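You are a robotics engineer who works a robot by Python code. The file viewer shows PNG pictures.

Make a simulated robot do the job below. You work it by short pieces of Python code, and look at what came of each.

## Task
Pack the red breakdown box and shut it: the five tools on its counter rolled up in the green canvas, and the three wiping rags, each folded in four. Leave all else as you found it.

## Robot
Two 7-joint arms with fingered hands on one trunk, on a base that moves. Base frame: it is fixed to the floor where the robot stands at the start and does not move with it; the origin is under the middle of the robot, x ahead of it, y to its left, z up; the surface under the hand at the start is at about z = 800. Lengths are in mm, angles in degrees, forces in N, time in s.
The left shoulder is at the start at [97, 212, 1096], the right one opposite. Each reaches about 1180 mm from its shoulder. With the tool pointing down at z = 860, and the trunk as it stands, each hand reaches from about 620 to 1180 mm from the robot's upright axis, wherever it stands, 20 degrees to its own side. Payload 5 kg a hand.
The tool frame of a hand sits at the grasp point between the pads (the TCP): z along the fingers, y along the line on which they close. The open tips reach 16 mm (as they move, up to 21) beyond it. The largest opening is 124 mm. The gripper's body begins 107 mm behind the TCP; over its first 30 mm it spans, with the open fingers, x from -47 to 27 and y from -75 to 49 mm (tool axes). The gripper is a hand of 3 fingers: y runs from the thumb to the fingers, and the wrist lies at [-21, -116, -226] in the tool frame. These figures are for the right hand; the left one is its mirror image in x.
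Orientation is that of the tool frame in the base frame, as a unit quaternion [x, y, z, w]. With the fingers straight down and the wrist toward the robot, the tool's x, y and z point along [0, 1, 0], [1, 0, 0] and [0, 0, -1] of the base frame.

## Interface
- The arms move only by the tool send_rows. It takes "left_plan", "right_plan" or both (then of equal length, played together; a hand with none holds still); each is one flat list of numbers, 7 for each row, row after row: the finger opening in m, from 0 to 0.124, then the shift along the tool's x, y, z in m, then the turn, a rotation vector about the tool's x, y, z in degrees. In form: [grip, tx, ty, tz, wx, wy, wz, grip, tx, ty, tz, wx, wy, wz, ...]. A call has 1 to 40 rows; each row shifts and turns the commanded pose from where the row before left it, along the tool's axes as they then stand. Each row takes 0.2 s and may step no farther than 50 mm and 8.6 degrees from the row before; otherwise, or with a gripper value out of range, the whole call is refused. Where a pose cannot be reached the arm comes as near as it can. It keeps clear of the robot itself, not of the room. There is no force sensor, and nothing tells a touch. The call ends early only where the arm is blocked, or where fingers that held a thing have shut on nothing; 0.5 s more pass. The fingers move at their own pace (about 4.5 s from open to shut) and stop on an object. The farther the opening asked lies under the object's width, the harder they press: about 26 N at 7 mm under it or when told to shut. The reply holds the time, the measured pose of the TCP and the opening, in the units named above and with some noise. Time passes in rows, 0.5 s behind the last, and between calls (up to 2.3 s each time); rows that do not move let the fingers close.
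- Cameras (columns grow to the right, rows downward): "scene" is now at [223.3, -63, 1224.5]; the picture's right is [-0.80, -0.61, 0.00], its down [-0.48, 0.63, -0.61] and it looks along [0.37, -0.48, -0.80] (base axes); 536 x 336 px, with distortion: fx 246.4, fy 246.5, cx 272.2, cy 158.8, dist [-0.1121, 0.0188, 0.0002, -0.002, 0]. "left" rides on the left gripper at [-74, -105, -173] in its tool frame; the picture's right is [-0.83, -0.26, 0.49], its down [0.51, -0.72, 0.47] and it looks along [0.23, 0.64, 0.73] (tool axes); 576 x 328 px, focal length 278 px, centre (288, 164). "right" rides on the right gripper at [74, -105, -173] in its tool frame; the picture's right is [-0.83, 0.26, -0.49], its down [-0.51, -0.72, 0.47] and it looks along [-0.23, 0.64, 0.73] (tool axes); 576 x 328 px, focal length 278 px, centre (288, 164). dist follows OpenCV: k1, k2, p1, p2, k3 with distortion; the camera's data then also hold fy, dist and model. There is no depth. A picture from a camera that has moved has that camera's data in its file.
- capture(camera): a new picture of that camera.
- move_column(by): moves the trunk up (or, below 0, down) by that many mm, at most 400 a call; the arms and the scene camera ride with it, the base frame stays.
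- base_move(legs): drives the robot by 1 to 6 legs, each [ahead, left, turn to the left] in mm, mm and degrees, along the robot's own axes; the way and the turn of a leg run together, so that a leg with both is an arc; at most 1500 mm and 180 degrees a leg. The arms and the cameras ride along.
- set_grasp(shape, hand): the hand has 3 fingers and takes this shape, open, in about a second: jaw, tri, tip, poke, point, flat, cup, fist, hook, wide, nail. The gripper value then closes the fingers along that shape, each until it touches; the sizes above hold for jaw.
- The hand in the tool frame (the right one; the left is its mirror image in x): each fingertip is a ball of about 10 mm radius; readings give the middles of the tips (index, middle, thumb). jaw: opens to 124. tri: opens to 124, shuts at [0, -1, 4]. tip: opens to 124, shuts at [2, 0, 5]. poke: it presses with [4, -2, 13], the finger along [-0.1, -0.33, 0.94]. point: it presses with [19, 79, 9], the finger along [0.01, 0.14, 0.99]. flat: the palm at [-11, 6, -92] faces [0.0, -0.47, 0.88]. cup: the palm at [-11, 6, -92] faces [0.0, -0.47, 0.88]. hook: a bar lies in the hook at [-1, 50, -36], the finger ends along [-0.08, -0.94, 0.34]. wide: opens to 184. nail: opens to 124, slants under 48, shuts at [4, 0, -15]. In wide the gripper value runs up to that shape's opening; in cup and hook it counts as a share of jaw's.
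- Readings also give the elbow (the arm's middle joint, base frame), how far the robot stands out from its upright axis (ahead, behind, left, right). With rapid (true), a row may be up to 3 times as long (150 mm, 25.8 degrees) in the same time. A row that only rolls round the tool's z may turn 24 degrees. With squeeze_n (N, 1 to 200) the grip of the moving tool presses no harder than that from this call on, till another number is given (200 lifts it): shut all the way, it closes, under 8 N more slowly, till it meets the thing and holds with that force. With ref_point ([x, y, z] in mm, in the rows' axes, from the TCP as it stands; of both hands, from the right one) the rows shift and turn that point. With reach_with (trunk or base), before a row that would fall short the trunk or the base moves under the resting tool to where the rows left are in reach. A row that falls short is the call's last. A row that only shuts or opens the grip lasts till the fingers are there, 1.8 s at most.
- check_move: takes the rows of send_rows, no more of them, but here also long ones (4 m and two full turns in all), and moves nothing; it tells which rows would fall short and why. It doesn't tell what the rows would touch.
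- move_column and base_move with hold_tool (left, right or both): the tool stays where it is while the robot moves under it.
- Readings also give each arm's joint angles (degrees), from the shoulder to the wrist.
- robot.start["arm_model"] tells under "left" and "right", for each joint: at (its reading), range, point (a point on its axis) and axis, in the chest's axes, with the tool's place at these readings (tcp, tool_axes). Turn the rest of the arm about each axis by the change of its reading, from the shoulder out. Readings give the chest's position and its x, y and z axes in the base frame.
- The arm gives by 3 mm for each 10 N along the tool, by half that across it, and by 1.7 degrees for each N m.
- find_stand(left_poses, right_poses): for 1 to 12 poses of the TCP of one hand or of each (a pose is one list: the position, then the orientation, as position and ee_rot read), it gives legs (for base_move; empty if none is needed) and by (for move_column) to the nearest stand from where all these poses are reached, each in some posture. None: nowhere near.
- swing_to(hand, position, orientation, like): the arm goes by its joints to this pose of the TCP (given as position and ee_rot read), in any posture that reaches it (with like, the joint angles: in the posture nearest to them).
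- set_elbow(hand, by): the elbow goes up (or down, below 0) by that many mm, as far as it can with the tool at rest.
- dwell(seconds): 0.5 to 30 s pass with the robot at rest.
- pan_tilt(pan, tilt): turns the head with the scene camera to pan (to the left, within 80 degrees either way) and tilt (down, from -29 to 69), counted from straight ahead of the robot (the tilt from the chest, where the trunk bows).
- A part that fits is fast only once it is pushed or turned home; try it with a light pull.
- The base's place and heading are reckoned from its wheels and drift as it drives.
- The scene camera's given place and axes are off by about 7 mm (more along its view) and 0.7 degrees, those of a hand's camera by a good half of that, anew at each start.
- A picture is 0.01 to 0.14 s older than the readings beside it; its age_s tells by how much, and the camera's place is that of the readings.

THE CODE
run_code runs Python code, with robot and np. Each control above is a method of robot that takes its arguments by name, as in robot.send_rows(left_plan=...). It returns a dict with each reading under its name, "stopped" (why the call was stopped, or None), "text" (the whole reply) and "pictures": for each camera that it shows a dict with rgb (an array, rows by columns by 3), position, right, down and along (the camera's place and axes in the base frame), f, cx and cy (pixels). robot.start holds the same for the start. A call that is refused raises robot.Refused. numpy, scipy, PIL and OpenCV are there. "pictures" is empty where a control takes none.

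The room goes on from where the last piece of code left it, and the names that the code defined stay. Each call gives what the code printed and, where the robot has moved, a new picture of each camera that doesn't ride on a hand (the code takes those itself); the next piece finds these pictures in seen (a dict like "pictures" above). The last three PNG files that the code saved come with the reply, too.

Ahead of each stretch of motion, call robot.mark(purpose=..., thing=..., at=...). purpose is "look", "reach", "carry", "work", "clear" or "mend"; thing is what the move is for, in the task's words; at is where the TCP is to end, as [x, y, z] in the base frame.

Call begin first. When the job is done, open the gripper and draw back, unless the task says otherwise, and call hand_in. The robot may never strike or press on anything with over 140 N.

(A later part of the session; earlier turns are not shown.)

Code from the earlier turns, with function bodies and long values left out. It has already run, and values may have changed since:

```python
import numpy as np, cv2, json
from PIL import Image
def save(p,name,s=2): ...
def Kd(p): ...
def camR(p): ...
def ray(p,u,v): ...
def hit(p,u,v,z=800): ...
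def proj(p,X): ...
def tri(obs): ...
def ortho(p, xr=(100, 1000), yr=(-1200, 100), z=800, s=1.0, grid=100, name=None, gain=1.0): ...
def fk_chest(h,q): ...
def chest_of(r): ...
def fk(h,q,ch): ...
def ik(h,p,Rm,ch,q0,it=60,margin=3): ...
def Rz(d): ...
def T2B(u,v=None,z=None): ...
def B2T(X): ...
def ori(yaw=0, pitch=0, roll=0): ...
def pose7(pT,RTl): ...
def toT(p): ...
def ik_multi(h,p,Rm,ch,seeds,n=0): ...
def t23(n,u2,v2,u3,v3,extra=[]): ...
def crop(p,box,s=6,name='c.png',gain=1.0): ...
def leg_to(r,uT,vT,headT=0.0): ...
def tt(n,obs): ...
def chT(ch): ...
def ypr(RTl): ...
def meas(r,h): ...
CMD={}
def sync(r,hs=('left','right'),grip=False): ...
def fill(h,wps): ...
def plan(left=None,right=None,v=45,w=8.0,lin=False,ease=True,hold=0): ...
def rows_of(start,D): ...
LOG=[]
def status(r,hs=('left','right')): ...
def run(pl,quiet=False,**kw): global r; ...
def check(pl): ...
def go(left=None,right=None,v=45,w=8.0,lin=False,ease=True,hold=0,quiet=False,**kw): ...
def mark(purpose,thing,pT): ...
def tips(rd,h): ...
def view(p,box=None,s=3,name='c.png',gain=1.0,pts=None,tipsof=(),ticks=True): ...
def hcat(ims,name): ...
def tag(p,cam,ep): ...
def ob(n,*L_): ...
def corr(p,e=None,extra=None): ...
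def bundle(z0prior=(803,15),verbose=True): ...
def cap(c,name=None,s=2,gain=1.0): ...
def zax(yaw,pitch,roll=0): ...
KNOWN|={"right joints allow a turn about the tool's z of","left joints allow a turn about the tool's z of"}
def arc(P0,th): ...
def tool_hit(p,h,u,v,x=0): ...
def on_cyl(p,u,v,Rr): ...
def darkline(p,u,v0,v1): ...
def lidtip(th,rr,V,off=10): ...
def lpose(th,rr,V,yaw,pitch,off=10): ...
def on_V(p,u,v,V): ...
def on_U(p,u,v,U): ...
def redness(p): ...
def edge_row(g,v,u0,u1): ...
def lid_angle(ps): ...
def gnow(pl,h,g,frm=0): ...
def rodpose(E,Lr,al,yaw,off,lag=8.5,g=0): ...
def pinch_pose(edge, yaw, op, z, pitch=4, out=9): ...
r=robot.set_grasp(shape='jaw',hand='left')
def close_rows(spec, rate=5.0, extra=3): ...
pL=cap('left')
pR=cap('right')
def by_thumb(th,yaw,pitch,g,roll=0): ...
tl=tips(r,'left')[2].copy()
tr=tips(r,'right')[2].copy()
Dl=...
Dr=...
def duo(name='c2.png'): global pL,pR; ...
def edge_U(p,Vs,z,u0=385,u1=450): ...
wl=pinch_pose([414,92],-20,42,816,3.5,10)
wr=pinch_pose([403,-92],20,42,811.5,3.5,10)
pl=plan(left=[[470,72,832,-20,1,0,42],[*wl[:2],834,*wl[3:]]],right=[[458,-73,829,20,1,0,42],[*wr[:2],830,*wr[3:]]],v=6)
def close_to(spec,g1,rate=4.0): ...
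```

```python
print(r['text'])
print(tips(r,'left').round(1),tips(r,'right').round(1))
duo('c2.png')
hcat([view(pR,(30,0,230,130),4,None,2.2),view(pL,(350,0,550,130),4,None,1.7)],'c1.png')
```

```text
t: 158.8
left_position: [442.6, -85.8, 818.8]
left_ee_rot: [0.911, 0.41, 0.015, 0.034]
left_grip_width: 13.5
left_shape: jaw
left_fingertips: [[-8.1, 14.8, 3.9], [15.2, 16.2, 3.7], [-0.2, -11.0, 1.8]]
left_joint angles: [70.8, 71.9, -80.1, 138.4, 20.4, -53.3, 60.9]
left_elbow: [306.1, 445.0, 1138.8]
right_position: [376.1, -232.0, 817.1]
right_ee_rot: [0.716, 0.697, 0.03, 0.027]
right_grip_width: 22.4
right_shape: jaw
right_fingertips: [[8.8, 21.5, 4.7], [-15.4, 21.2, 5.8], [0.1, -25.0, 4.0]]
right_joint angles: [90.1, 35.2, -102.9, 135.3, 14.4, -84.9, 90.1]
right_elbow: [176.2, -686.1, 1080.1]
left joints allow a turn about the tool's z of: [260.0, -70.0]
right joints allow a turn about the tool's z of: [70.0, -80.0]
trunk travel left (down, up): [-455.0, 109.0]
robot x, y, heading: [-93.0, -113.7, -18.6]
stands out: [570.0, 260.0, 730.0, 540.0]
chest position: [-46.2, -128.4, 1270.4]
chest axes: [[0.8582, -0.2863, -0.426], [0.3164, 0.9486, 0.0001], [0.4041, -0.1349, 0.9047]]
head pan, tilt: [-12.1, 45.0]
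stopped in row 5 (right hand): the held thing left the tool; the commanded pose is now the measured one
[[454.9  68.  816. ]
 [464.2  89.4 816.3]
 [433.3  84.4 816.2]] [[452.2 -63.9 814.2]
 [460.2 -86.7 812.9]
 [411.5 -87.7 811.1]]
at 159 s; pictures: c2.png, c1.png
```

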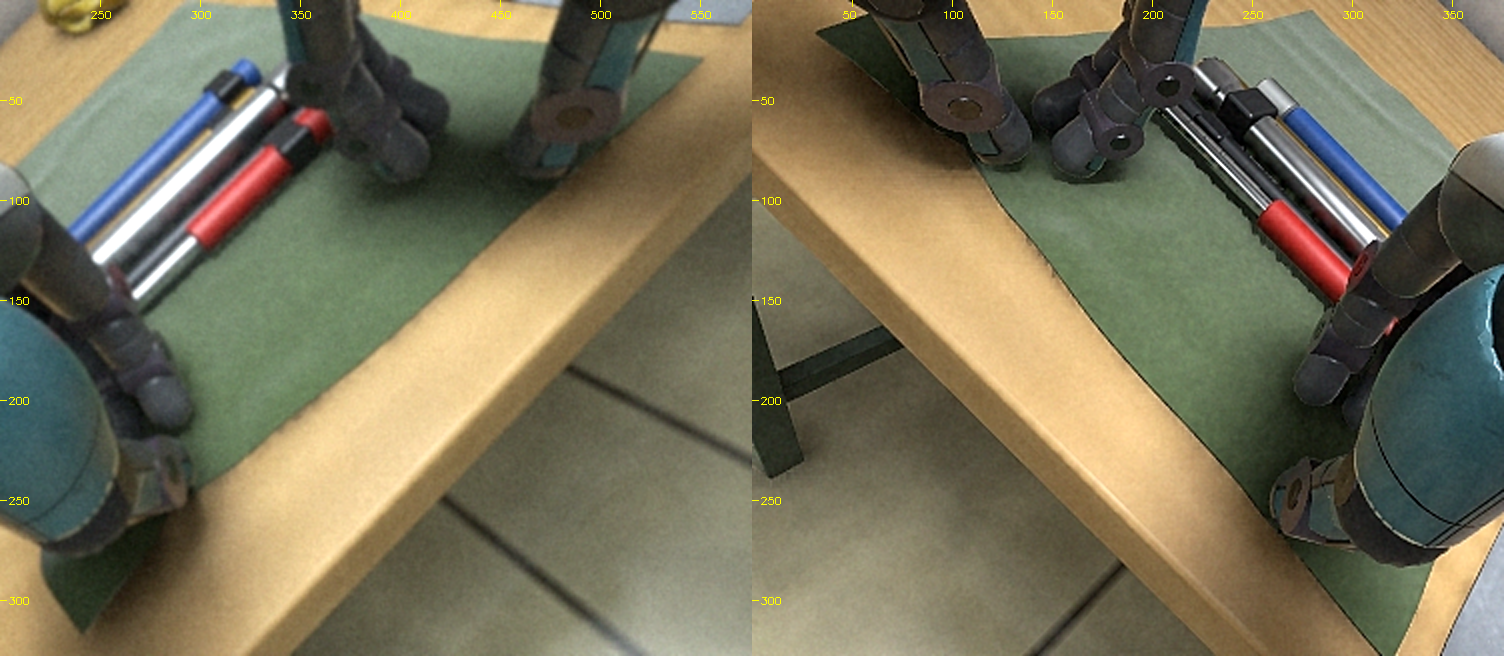

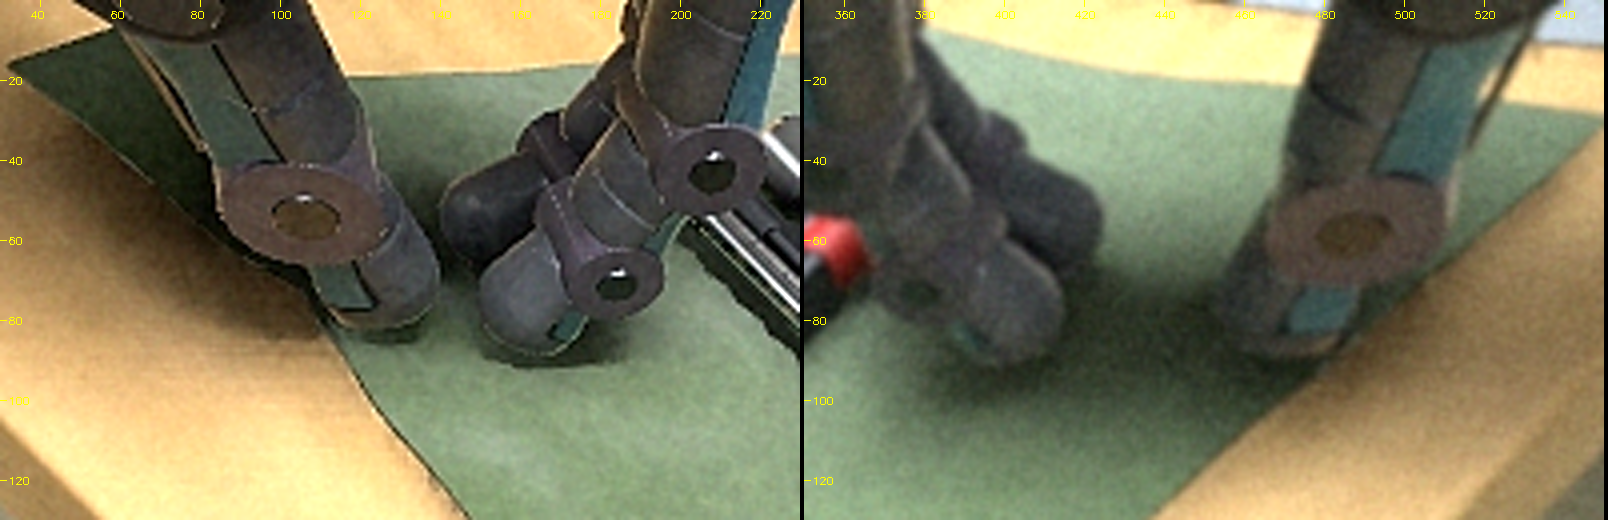

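```python
def safe(fn,*a,**k):
    try: return fn(*a,**k)
    except RuntimeError as e:
        sync(r); print('resynced')
sync(r,['right'])
CMD['left'][6]=14
mark('work','near edge of the green canvas',[440,-50,812])
safe(go,right=[[440,-80,811.5,20,1,0,22]],v=5); print(tips(r,'right').round(1)); status(r,['left'])
safe(go,right=[[440,-52,811.5,20,1,0,22]],v=6); print(tips(r,'right').round(1))
duo('c2.png')
```

```text
right at [437.6, -78.8, 814.7, 19.8, 0.5, 0.2, 24.8] err [-2.4, 1.2, 3.2, -0.2, -0.5, 0.2] q [91, 35, -101, 134, 21, -84, 88] elb [418.0, -571.0, 1086.0]
[[454.9 -63.2 810.2]
 [462.8 -86.1 809. ]
 [413.  -87.1 810.9]]
left at [443.5, 80.5, 821.3, -20.2, 4.3, -0.0, 22.4] err [0.8, -1.1, 7.3, -0.2, -0.2, -0.0] q [71, 72, -80, 138, 21, -53, 61] elb [123.0, 526.0, 1140.0]
right at [438.9, -53.5, 814.0, 20.2, 0.6, -0.2, 22.1] err [-1.1, -1.5, 2.5, 0.2, -0.4, -0.2] q [91, 31, -101, 131, 21, -85, 89] elb [430.0, -544.0, 1080.0]
[[456.1 -37.8 809.5]
 [464.1 -59.4 810.3]
 [422.  -58.  810.7]]
at 162 s; pictures: scene, c2.png
```

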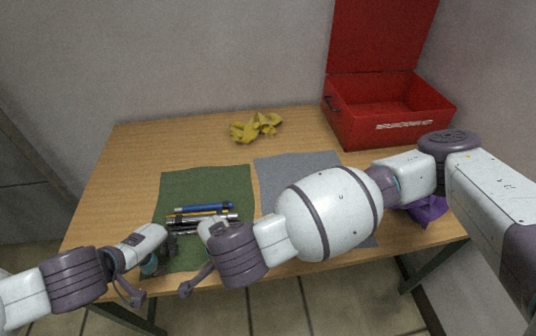

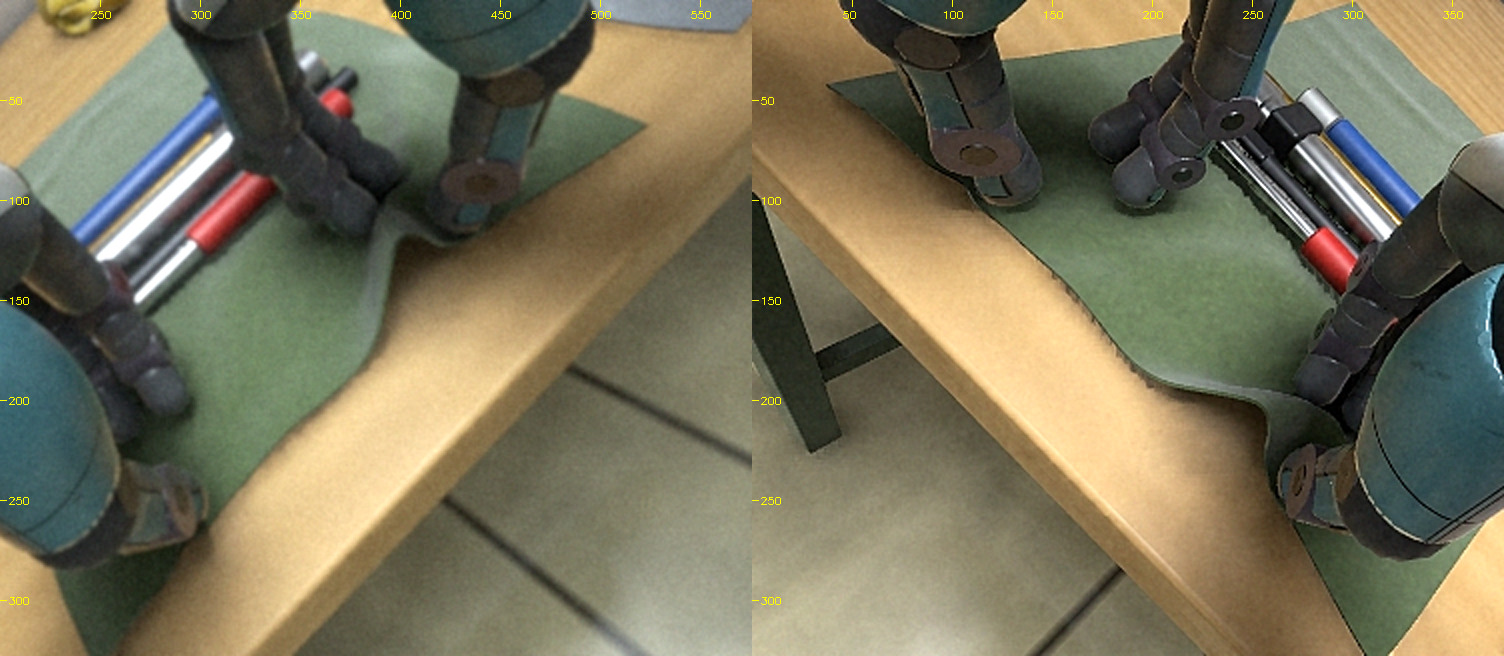

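```python
sync(r,['left']); CMD['left'][6]=24
safe(run,close_to({'right':(1,-2.5,0)},0),squeeze_n=25)
safe(go,right=[[None]*6+[0]],hold=1); print(r['right_fingertips'])
duo('c1.png')
safe(go,right=[[None,None,835]],left=[[438,84,835,-20,4,0,30]],v=8); print(r['right_fingertips'])
duo('c2.png')
```

```text
right at [447.7, -48.3, 811.6, 20.2, 1.1, 0.1, 9.2] err [-2.6, -0.0, 2.6, 0.2, 0.1, 0.1] q [91, 31, -101, 130, 21, -84, 88] elb [430.0, -542.0, 1078.0]
right at [448.1, -47.8, 812.0, 20.2, 1.2, 0.1, 6.6] err [-2.3, 0.4, 3.0, 0.2, 0.2, 0.1] q [91, 31, -101, 130, 21, -84, 88] elb [430.0, -542.0, 1078.0]
[[8.4, 11.1, 3.3], [-15.1, 9.9, 1.5], [0.4, -5.3, 0.5]]
left at [439.1, 85.4, 830.1, -20.2, 4.3, 0.1, 31.0] err [1.1, 1.4, -4.9, -0.2, 0.3, 0.1] q [71, 73, -80, 140, 22, -53, 60] elb [117.0, 530.0, 1148.0]
right at [449.3, -48.3, 832.3, 20.0, 0.8, -0.2, 6.3] err [-1.0, -0.0, -2.7, 0.0, -0.2, -0.2] q [92, 31, -99, 132, 24, -86, 88] elb [435.0, -541.0, 1090.0]
[[8.4, 11.1, 3.3], [-15.1, 9.9, 1.5], [0.4, -5.3, 0.5]]
at 166 s; pictures: scene, c1.png, c2.png
```

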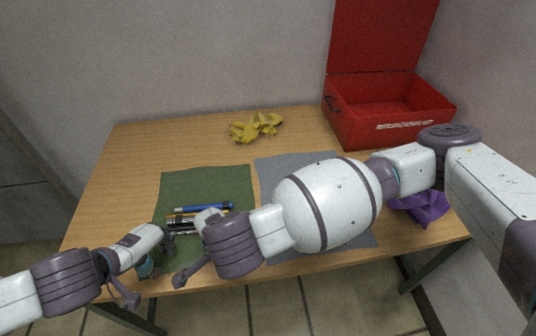

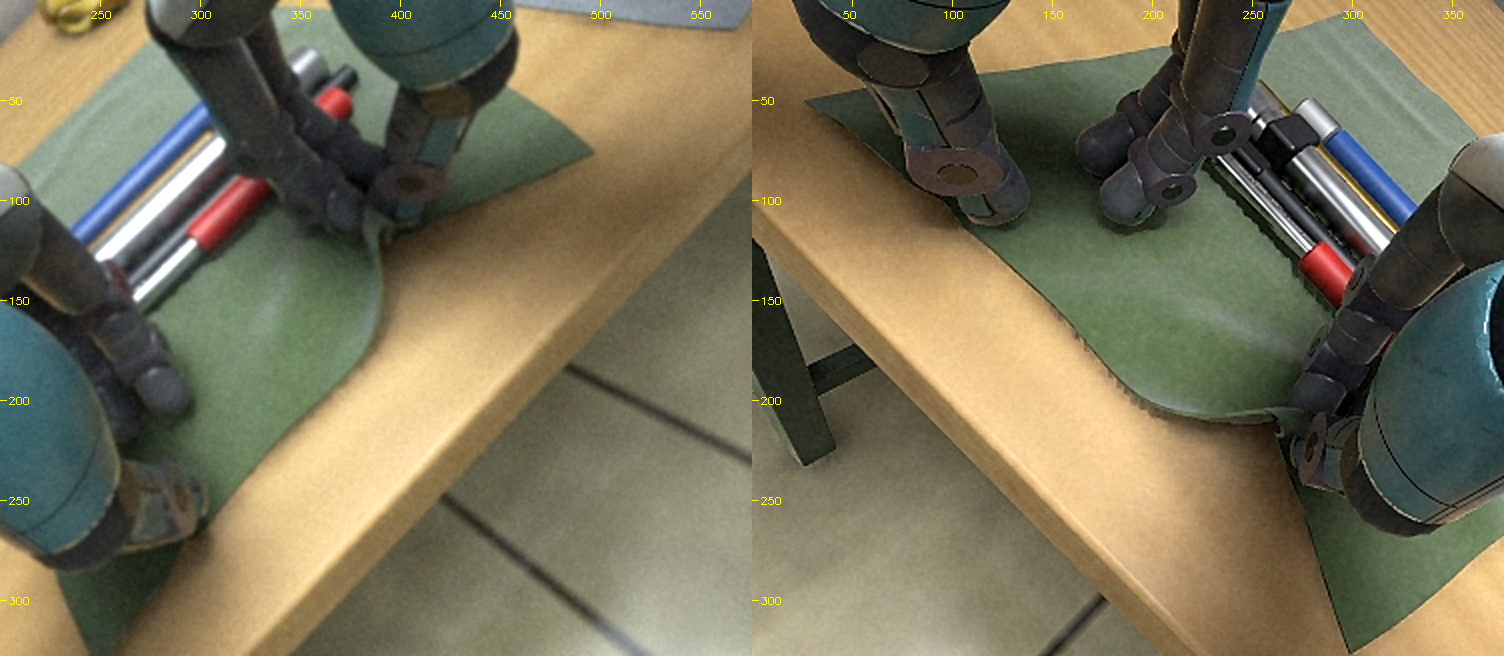

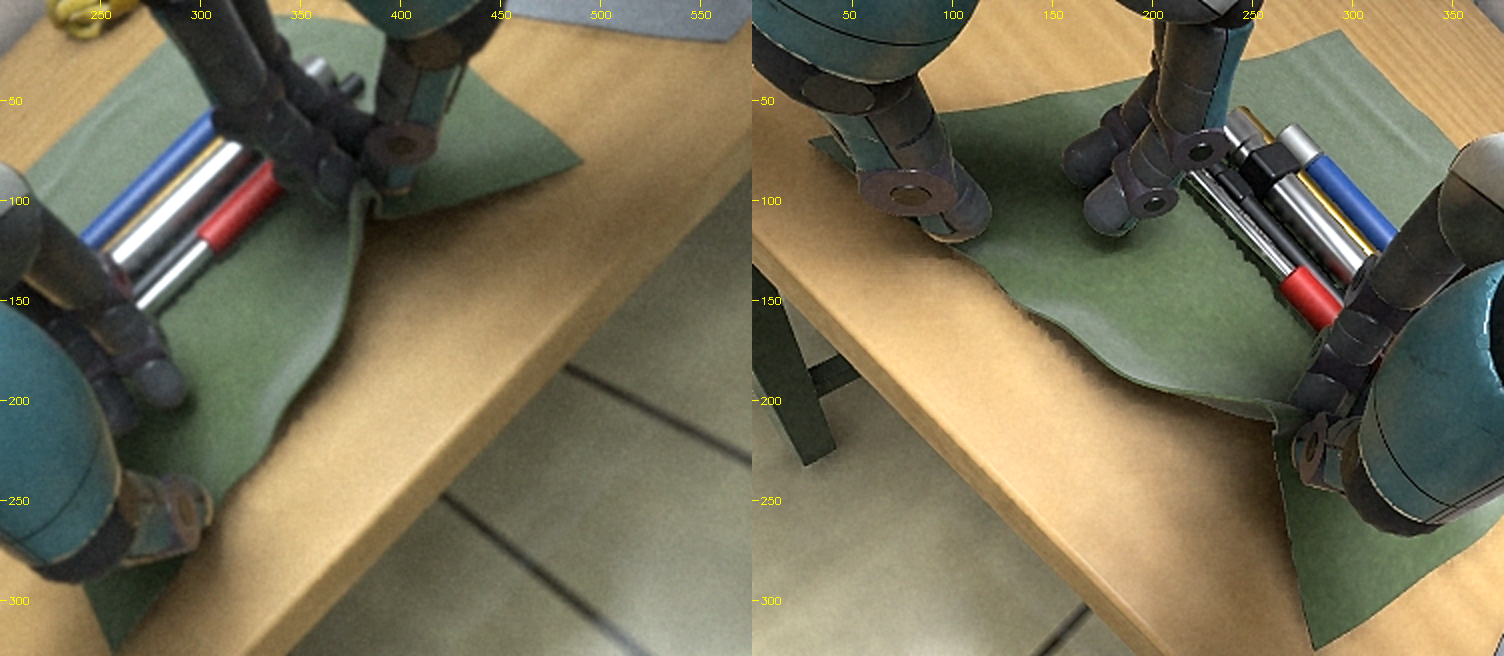

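```python
sync(r)
safe(go,left=[[425,95,845,-18,8,0,44],[420,98,850,-15,10,0,44]],right=[[452,-50,845,20,0,0,0],[478,-52,882,18,0,0,0]],v=12)
duo('c2.png'); ps=cap('scene')
```

```text
STOP: None ['left hand out of reach, approached as far as the arm can: row 5 (row 5: joint 4 at its end (1 is at the shoulder); short by 3.0 mm and 1.0 degrees)']
left at [423.0, 97.5, 846.7, -16.3, 9.4, -0.3, 43.2] err [3.0, -0.5, -3.3, -1.3, -0.6, -0.3] q [67, 78, -78, 144, 11, -53, 70] elb [84.0, 541.0, 1165.0]
right at [466.4, -50.8, 867.9, 19.0, -0.2, 0.3, 6.3] err [-11.6, 1.2, -14.1, 1.0, -0.2, 0.3] q [95, 31, -96, 132, 30, -86, 87] elb [442.0, -545.0, 1113.0]
at 168 s; pictures: scene, c2.png
```

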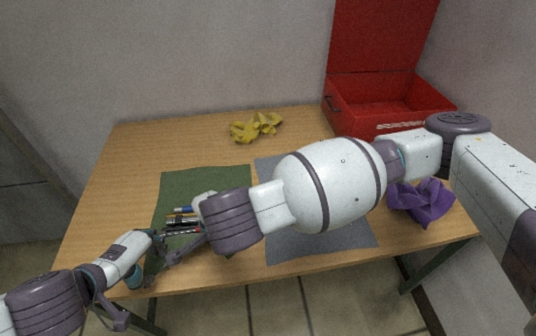

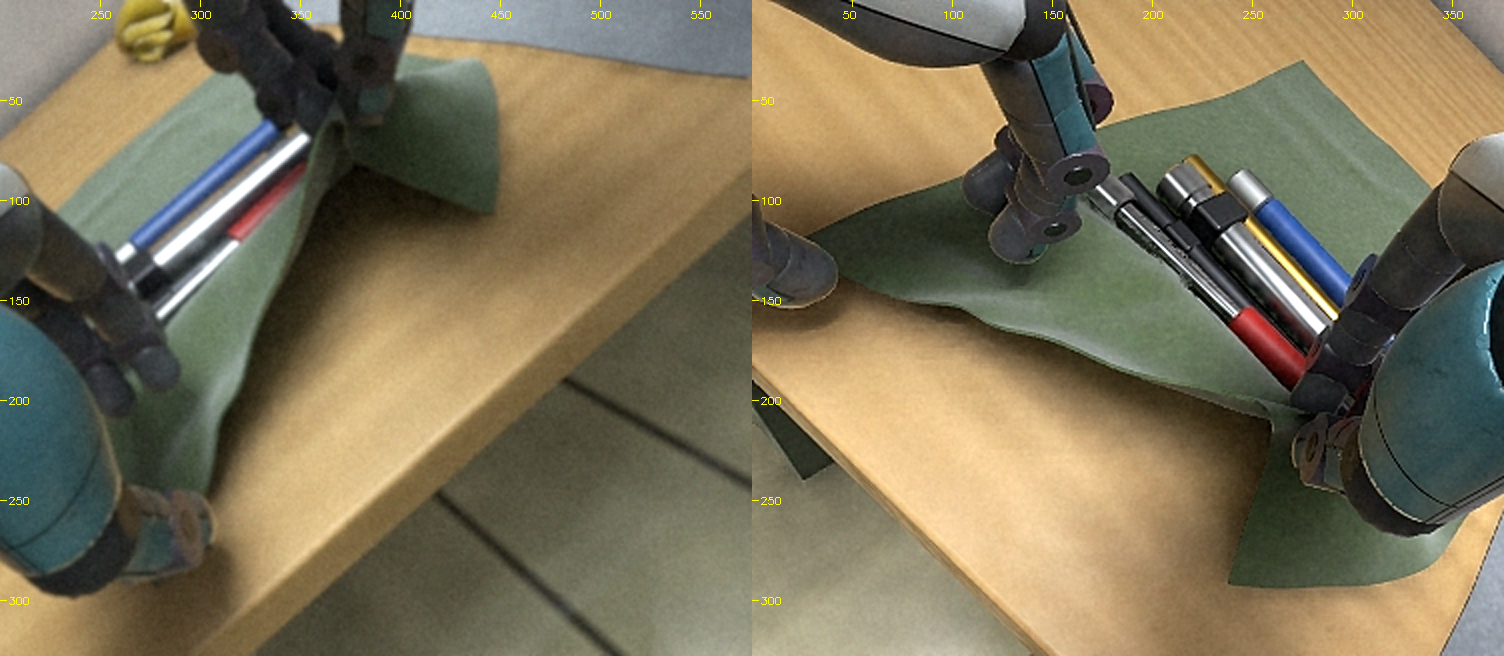

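```python
sync(r)
_run0=run
def run(pl,quiet=False,**kw):
    global r
    N=len(next(iter(pl.values())))
    for i in range(0,N,40):
        args={h+'_plan':rows_of(CMD[h],D[i:i+40]) for h,D in pl.items()}
        r=robot.send_rows(**args,**kw)
        for h,D in pl.items(): CMD[h]=D[i:i+40][-1].copy()
        LOG.append({k:v for k,v in r.items() if k!='pictures'})
        extra=[l for l in r['text'].split('\n') if l.split(':')[0] not in KNOWN]
        if r['stopped'] or extra: print('STOP:',r['stopped'],extra)
        if r['stopped'] or any('out of reach' in l for l in extra):
            status(r,pl.keys()); sync(r,pl.keys()); raise RuntimeError('stopped')
    if not quiet: status(r,pl.keys())
    return r
def curve3(pa,A,pb,B):
    B=np.array(B,float); t=np.linspace(0,len(B)-1,300); Bd=np.stack([np.interp(t,np.arange(len(B)),B[:,i]) for i in (0,1)],1)
    rb=np.array([ray(pb,*b) for b in Bd]); out=[]
    for a in A:
        ra=ray(pa,*a); n=np.cross(ra,rb); dist=np.abs(n@(pb['position']-pa['position']))/np.linalg.norm(n,axis=1)
        j=dist.argmin(); X,e=tri([(pa,*a),(pb,*Bd[j])]); out.append(X); print(a,X.round(0),e)
    return np.array(out)
E=curve3(pL,[(352,110),(340,137),(330,160),(320,195),(310,225),(306,248)],pR,[(260,208),(200,192),(150,173),(105,155),(70,150),(45,140)])
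print(tips(r,'left').round(0),tips(r,'right').round(0))
```

```text
(352, 110) [424.   6. 879.] [0.0, 0.0]
(340, 137) [417.  25. 873.] [0.0, 0.0]
(330, 160) [413.  40. 868.] [0.0, 0.0]
(320, 195) [415.  61. 846.] [0.0, 0.0]
(310, 225) [398.  79. 849.] [0.0, 0.0]
(306, 248) [402.  94. 827.] [0.0, 0.0]
[[451.  80. 847.]
 [459. 103. 847.]
 [393. 106. 839.]] [[474. -39. 865.]
 [481. -62. 866.]
 [461. -52. 867.]]
at 168 s; pictures: none, as the robot has not moved
```

```python
wl=by_thumb([408,92,819],-35,16,44); print(np.round(wl))
pl=plan(left=[[428,92,846,-30,12,0,44],wl],right=[[476,-51,878,19,0,0,0],[486,-52,886,18,0,0,0]],v=10); check(pl); run(pl)
duo('c2.png'); ps=cap('scene'); view(ps,(100,170,300,310),6,'c1.png',1.4,tipsof=['left']);
```

```text
[432.  75. 831. -35.  16.   0.  44.]
check(5 rows): every row is in reach
left fingertips at the last pose, as now bent (base frame): [[441.0, -118.0, 836.0], [460.0, -105.0, 836.0], [413.0, -62.0, 820.0]]
right fingertips at the last pose, as now bent (base frame): [[445.0, -218.0, 883.0], [442.0, -241.0, 885.0], [428.0, -225.0, 886.0]]
left at [431.6, 75.1, 831.6, -34.9, 15.7, 0.2, 43.2] err [-0.3, -0.1, 0.3, 0.1, -0.3, 0.2] q [66, 78, -80, 138, 10, -31, 57] elb [77.0, 542.0, 1168.0]
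right at [486.1, -52.2, 886.4, 17.9, 0.1, -0.2, 6.3] err [0.1, -0.2, 0.4, -0.1, 0.1, -0.2] q [97, 31, -95, 131, 32, -87, 86] elb [448.0, -545.0, 1128.0]
at 169 s; pictures: scene, c2.png, c1.png
```

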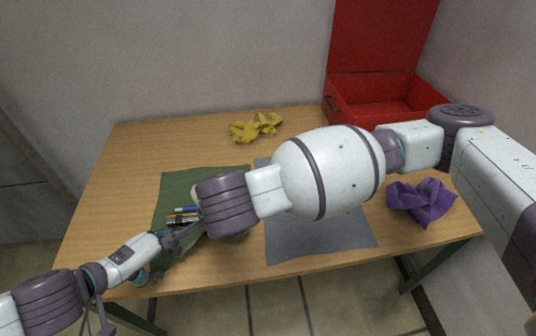

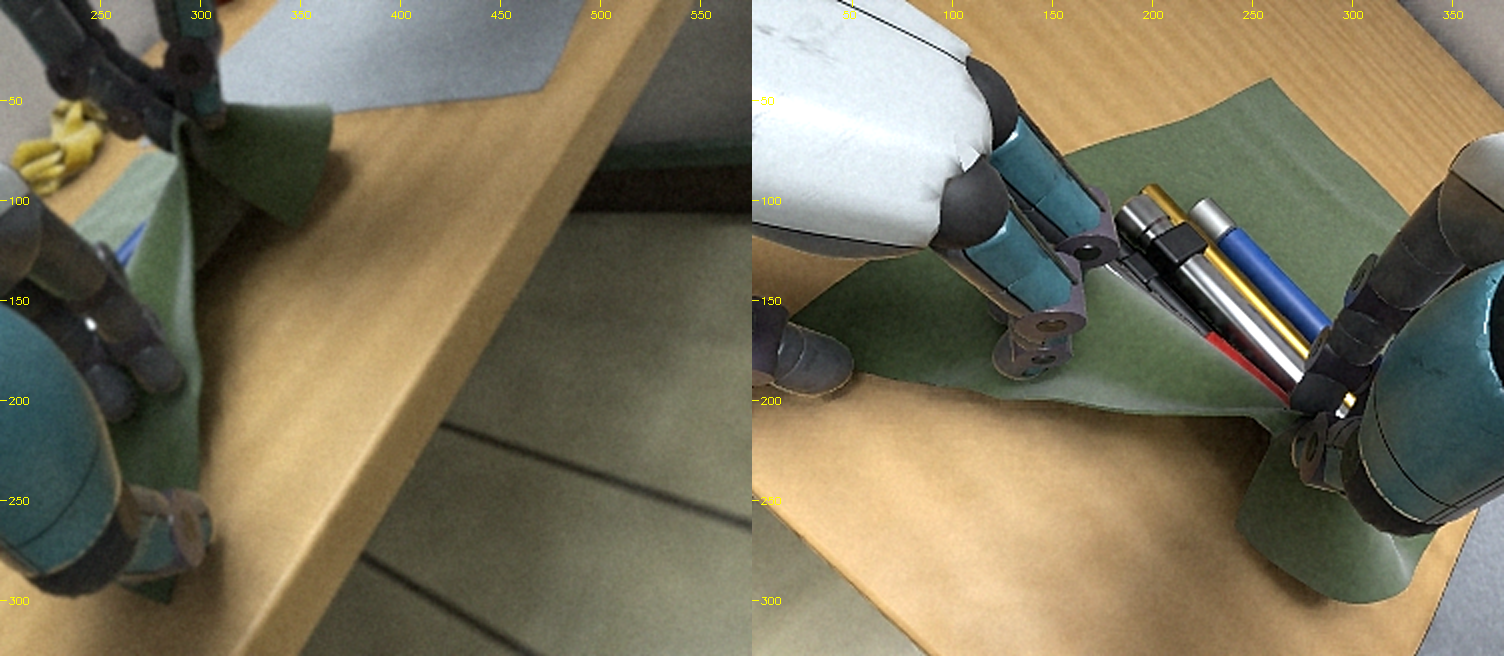

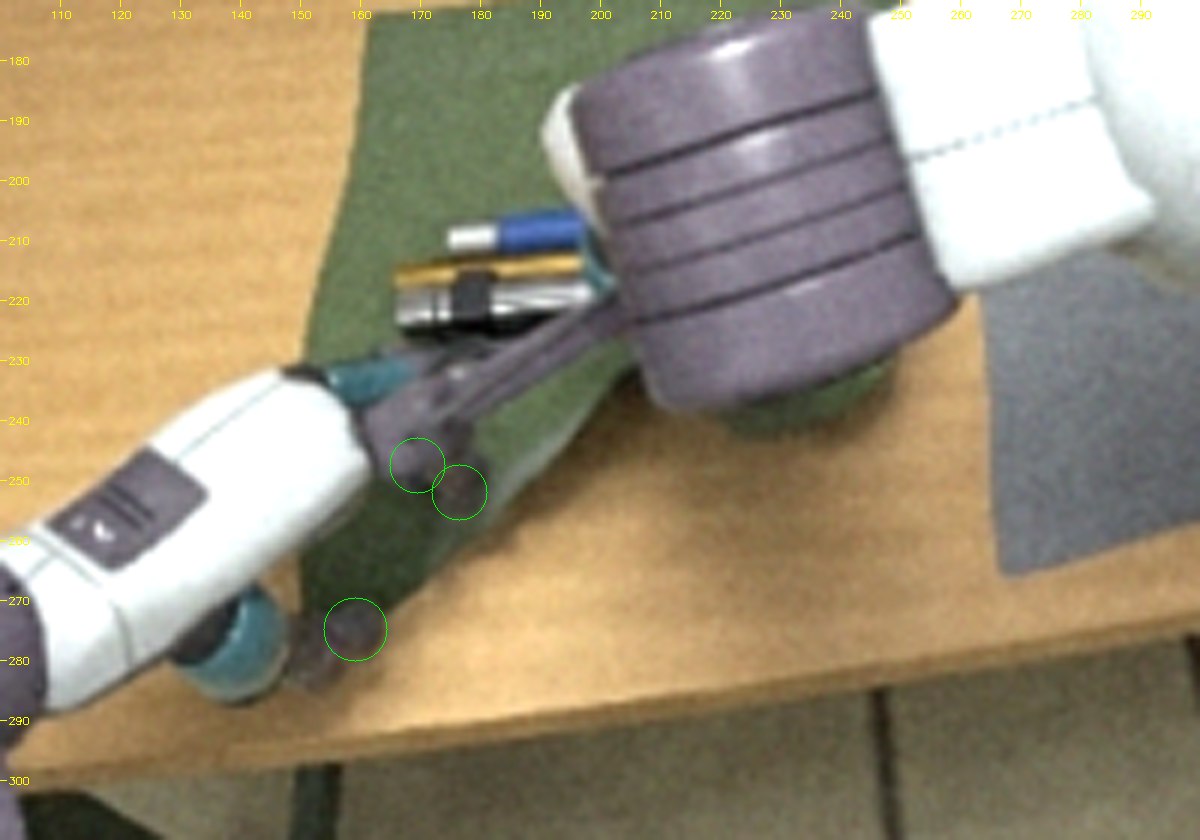

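```python
E=curve3(ps,[(204,233),(194,243),(185,252),(176,262),(166,271)],pR,[(255,210),(245,208),(200,207),(160,203),(125,199),(80,192),(50,186),(20,180)])
print(tips(r,'left').round(0),tips(r,'right').round(0))
```

```text
(204, 233) [470. -26. 881.] [0.0, 0.0]
(194, 243) [445.  -5. 884.] [0.0, 0.0]
(185, 252) [431.  18. 875.] [0.1, 0.1]
(176, 262) [422.  46. 847.] [0.1, 0.1]
(166, 271) [409.  73. 832.] [0.0, 0.0]
[[453.  50. 836.]
 [467.  69. 836.]
 [406.  92. 821.]] [[494. -41. 883.]
 [500. -64. 885.]
 [481. -53. 886.]]
at 169 s; pictures: none, as the robot has not moved
```

```python
print(proj(pL,E).round(0).tolist())
w1=by_thumb([396,80,819],-31,19,44); w2=by_thumb([405,58,819],-25,22,44); w3=by_thumb([428,55,820],-22,22,44)
pl=plan(left=[w1,w2,w3],v=9); check(pl); run(pl); print(tips(r,'left').round(0))
duo('c2.png'); ps=cap('scene'); view(ps,(100,170,300,310),6,'c1.png',1.4,tipsof=['left']);
```

```text
[[295.0, 82.0], [294.0, 96.0], [295.0, 126.0], [299.0, 182.0], [298.0, 230.0]]
check(8 rows): every row is in reach
left fingertips at the last pose, as now bent (base frame): [[456.0, -150.0, 843.0], [472.0, -134.0, 843.0], [418.0, -103.0, 821.0]]
left at [453.5, 44.8, 835.6, -22.3, 21.8, -0.1, 43.2] err [-0.3, 0.2, 0.3, -0.3, -0.2, -0.1] q [59, 72, -76, 140, -10, -46, 76] elb [99.0, 524.0, 1114.0]
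[[479.  25. 843.]
 [489.  47. 843.]
 [426.  56. 821.]]
at 171 s; pictures: scene, c2.png, c1.png
```

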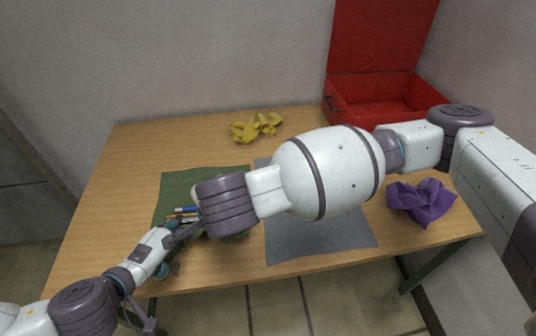

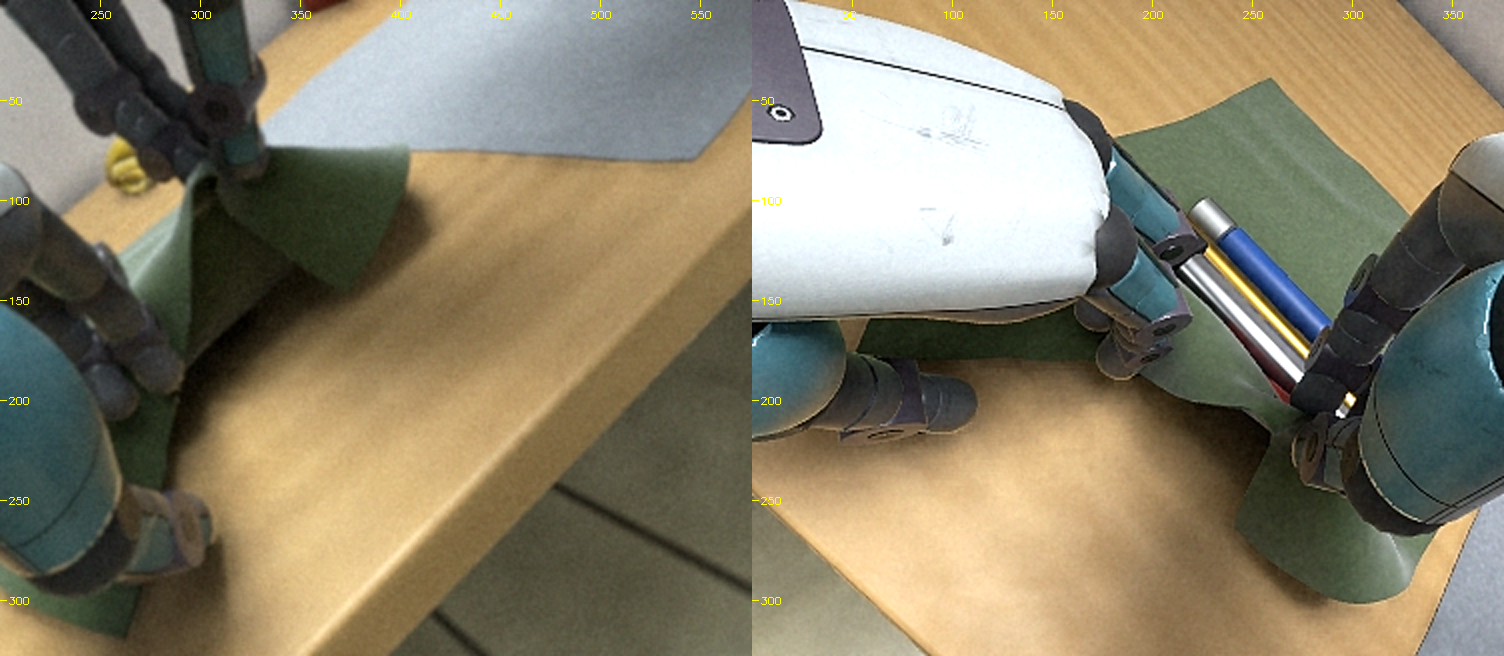

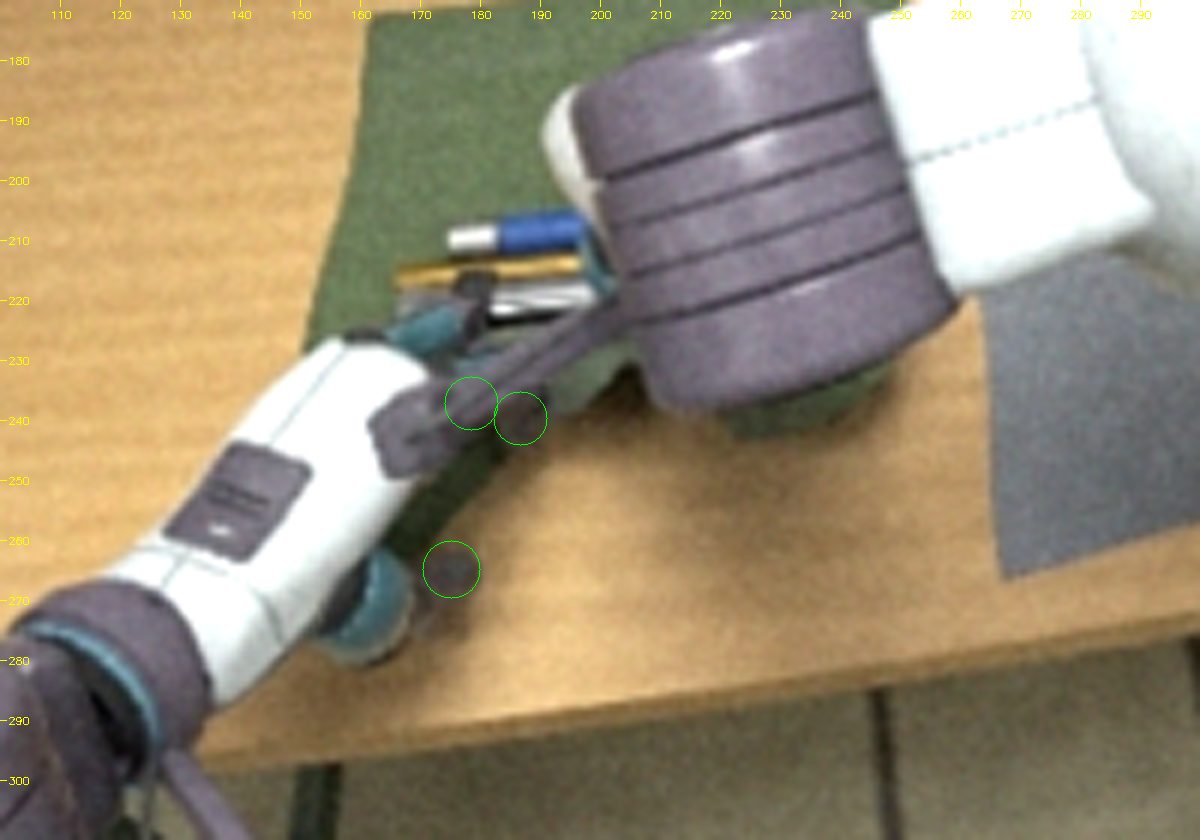

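```python
pl=plan(left=[[445,65,865,-35,12,0,70],[440,100,868,-75,0,0,80]],right=[[475,-56,868,19,0,0,0],[462,-62,845,20,0,0,0]],v=14,w=6); gnow(pl,'left',80); check(pl); run(pl)
duo('c2.png'); ps=cap('scene'); view(ps,(100,170,300,310),6,'c1.png',1.4,tipsof=['left']);
```

```text
check(11 rows): every row is in reach
left fingertips at the last pose, as now bent (base frame): [[435.0, -97.0, 864.0], [458.0, -100.0, 864.0], [450.0, -34.0, 866.0]]
right fingertips at the last pose, as now bent (base frame): [[419.0, -218.0, 841.0], [416.0, -241.0, 844.0], [402.0, -226.0, 844.0]]
left at [439.3, 100.2, 869.4, -75.0, -0.1, 0.1, 78.5] err [-0.7, 0.2, 1.4, -0.0, -0.1, 0.1] q [91, 74, -87, 128, 92, -45, -33] elb [138.0, 535.0, 1198.0]
right at [461.4, -61.9, 845.4, 20.0, 0.2, -0.2, 6.3] err [-0.6, 0.1, 0.4, 0.0, 0.2, -0.2] q [94, 33, -98, 132, 26, -85, 87] elb [435.0, -556.0, 1105.0]
at 174 s; pictures: scene, c2.png, c1.png
```

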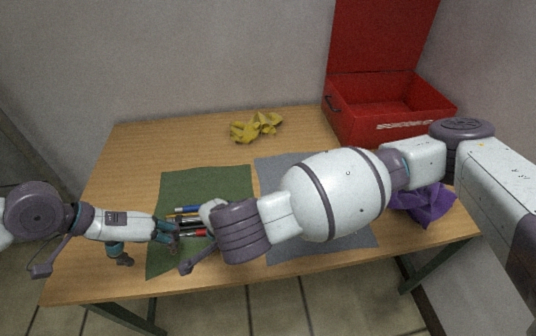

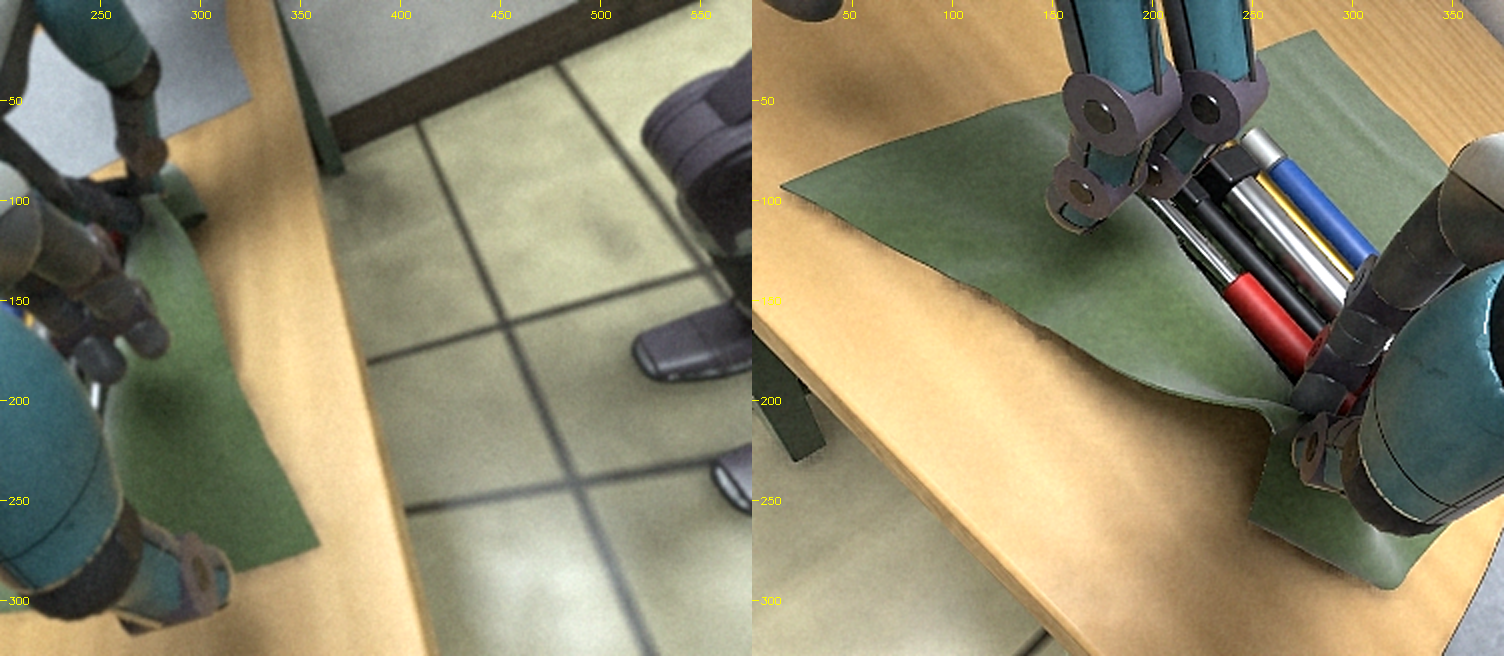

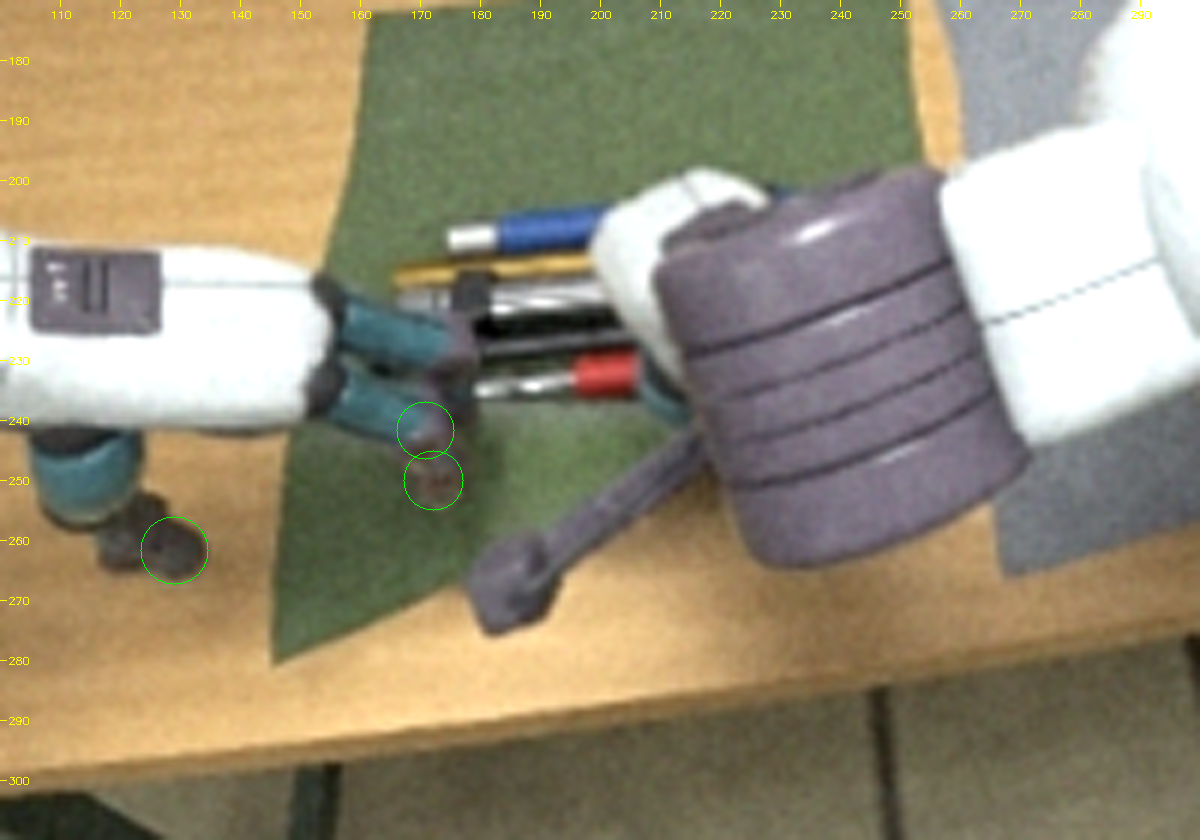

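```python
c0=hit(pL,359,273,806); e1=hit(pL,318,188,806); print(c0.round(0),e1.round(0),hit(pL,240,287,806).round(0))
d=(e1-c0); d/=np.linalg.norm(d); yw=np.degrees(np.arctan2(d[1],d[0])); n=np.array([-d[1],d[0],0]); th=c0+d*14+n*18; print(yw,th)
th[2]=811.5
w=by_thumb(th,yw,-0.5,68)
mark('work','near edge of the green canvas',w)
pl=plan(left=[[w[0],w[1],838,*w[3:]],w],right=[[462,-62,842,20,0,8,0],[460,-62,838,20,0,14,0]],v=[14,9]); check(pl); run(pl); print(tips(r,'left').round(1))
safe(run,close_to({'left':(0.9,-1.5,0)},30,rate=5),squeeze_n=25); print(tips(r,'left').round(1))
duo('c2.png')
```

```text
[403. 132. 806.] [429.  46. 806.] [522. 128. 806.]
-72.75891210177366 [423.94746477 123.89016618 806.        ]
check(7 rows): every row is in reach
left fingertips at the last pose, as now bent (base frame): [[426.0, -130.0, 810.0], [448.0, -132.0, 810.0], [441.0, -31.0, 813.0]]
right fingertips at the last pose, as now bent (base frame): [[417.0, -217.0, 837.0], [413.0, -240.0, 833.0], [400.0, -225.0, 838.0]]
left at [437.0, 81.8, 818.7, -72.7, -0.2, 0.2, 67.7] err [0.2, -0.5, 3.8, 0.0, 0.3, 0.2] q [87, 71, -89, 126, 83, -40, -27] elb [153.0, 526.0, 1174.0]
right at [460.0, -62.2, 838.9, 20.0, 0.2, 13.8, 6.3] err [0.0, -0.2, 0.9, 0.0, 0.2, -0.2] q [90, 40, -96, 132, 25, -68, 89] elb [393.0, -613.0, 1092.0]
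[[441.5  38.9 814.3]
 [464.4  44.6 813.6]
 [423.8 124.5 815.1]]
left at [442.2, 64.9, 816.8, -72.7, -0.3, 0.1, 27.1] err [0.3, -1.1, 3.4, 0.0, 0.2, 0.1] q [87, 69, -89, 126, 80, -41, -24] elb [169.0, 519.0, 1165.0]
[[439.8  46.8 814.4]
 [463.4  49.8 813.8]
 [437.8  75.  816.9]]
at 179 s; pictures: scene, c2.png
```

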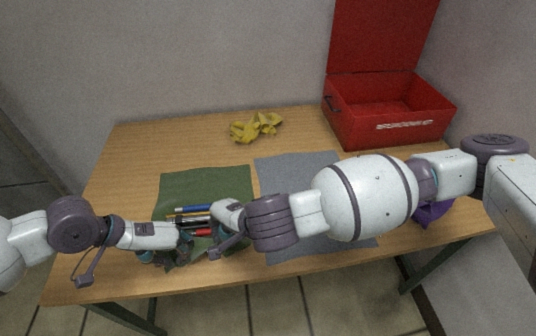

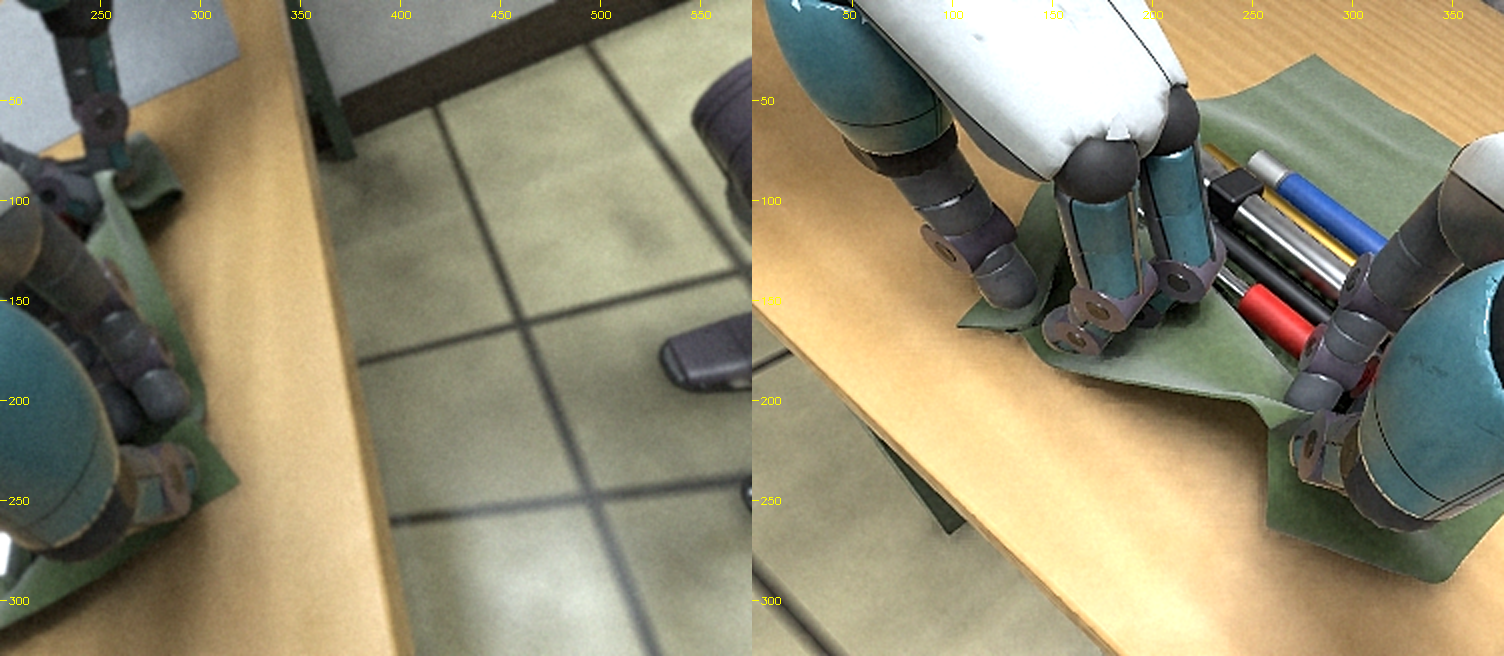

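```python
hcat([view(pR,(80,90,230,210),6,None,2.2),view(pL,(230,160,340,290),6,None,1.9)],'c1.png')
```

```text
at 179 s; pictures: c1.png
```

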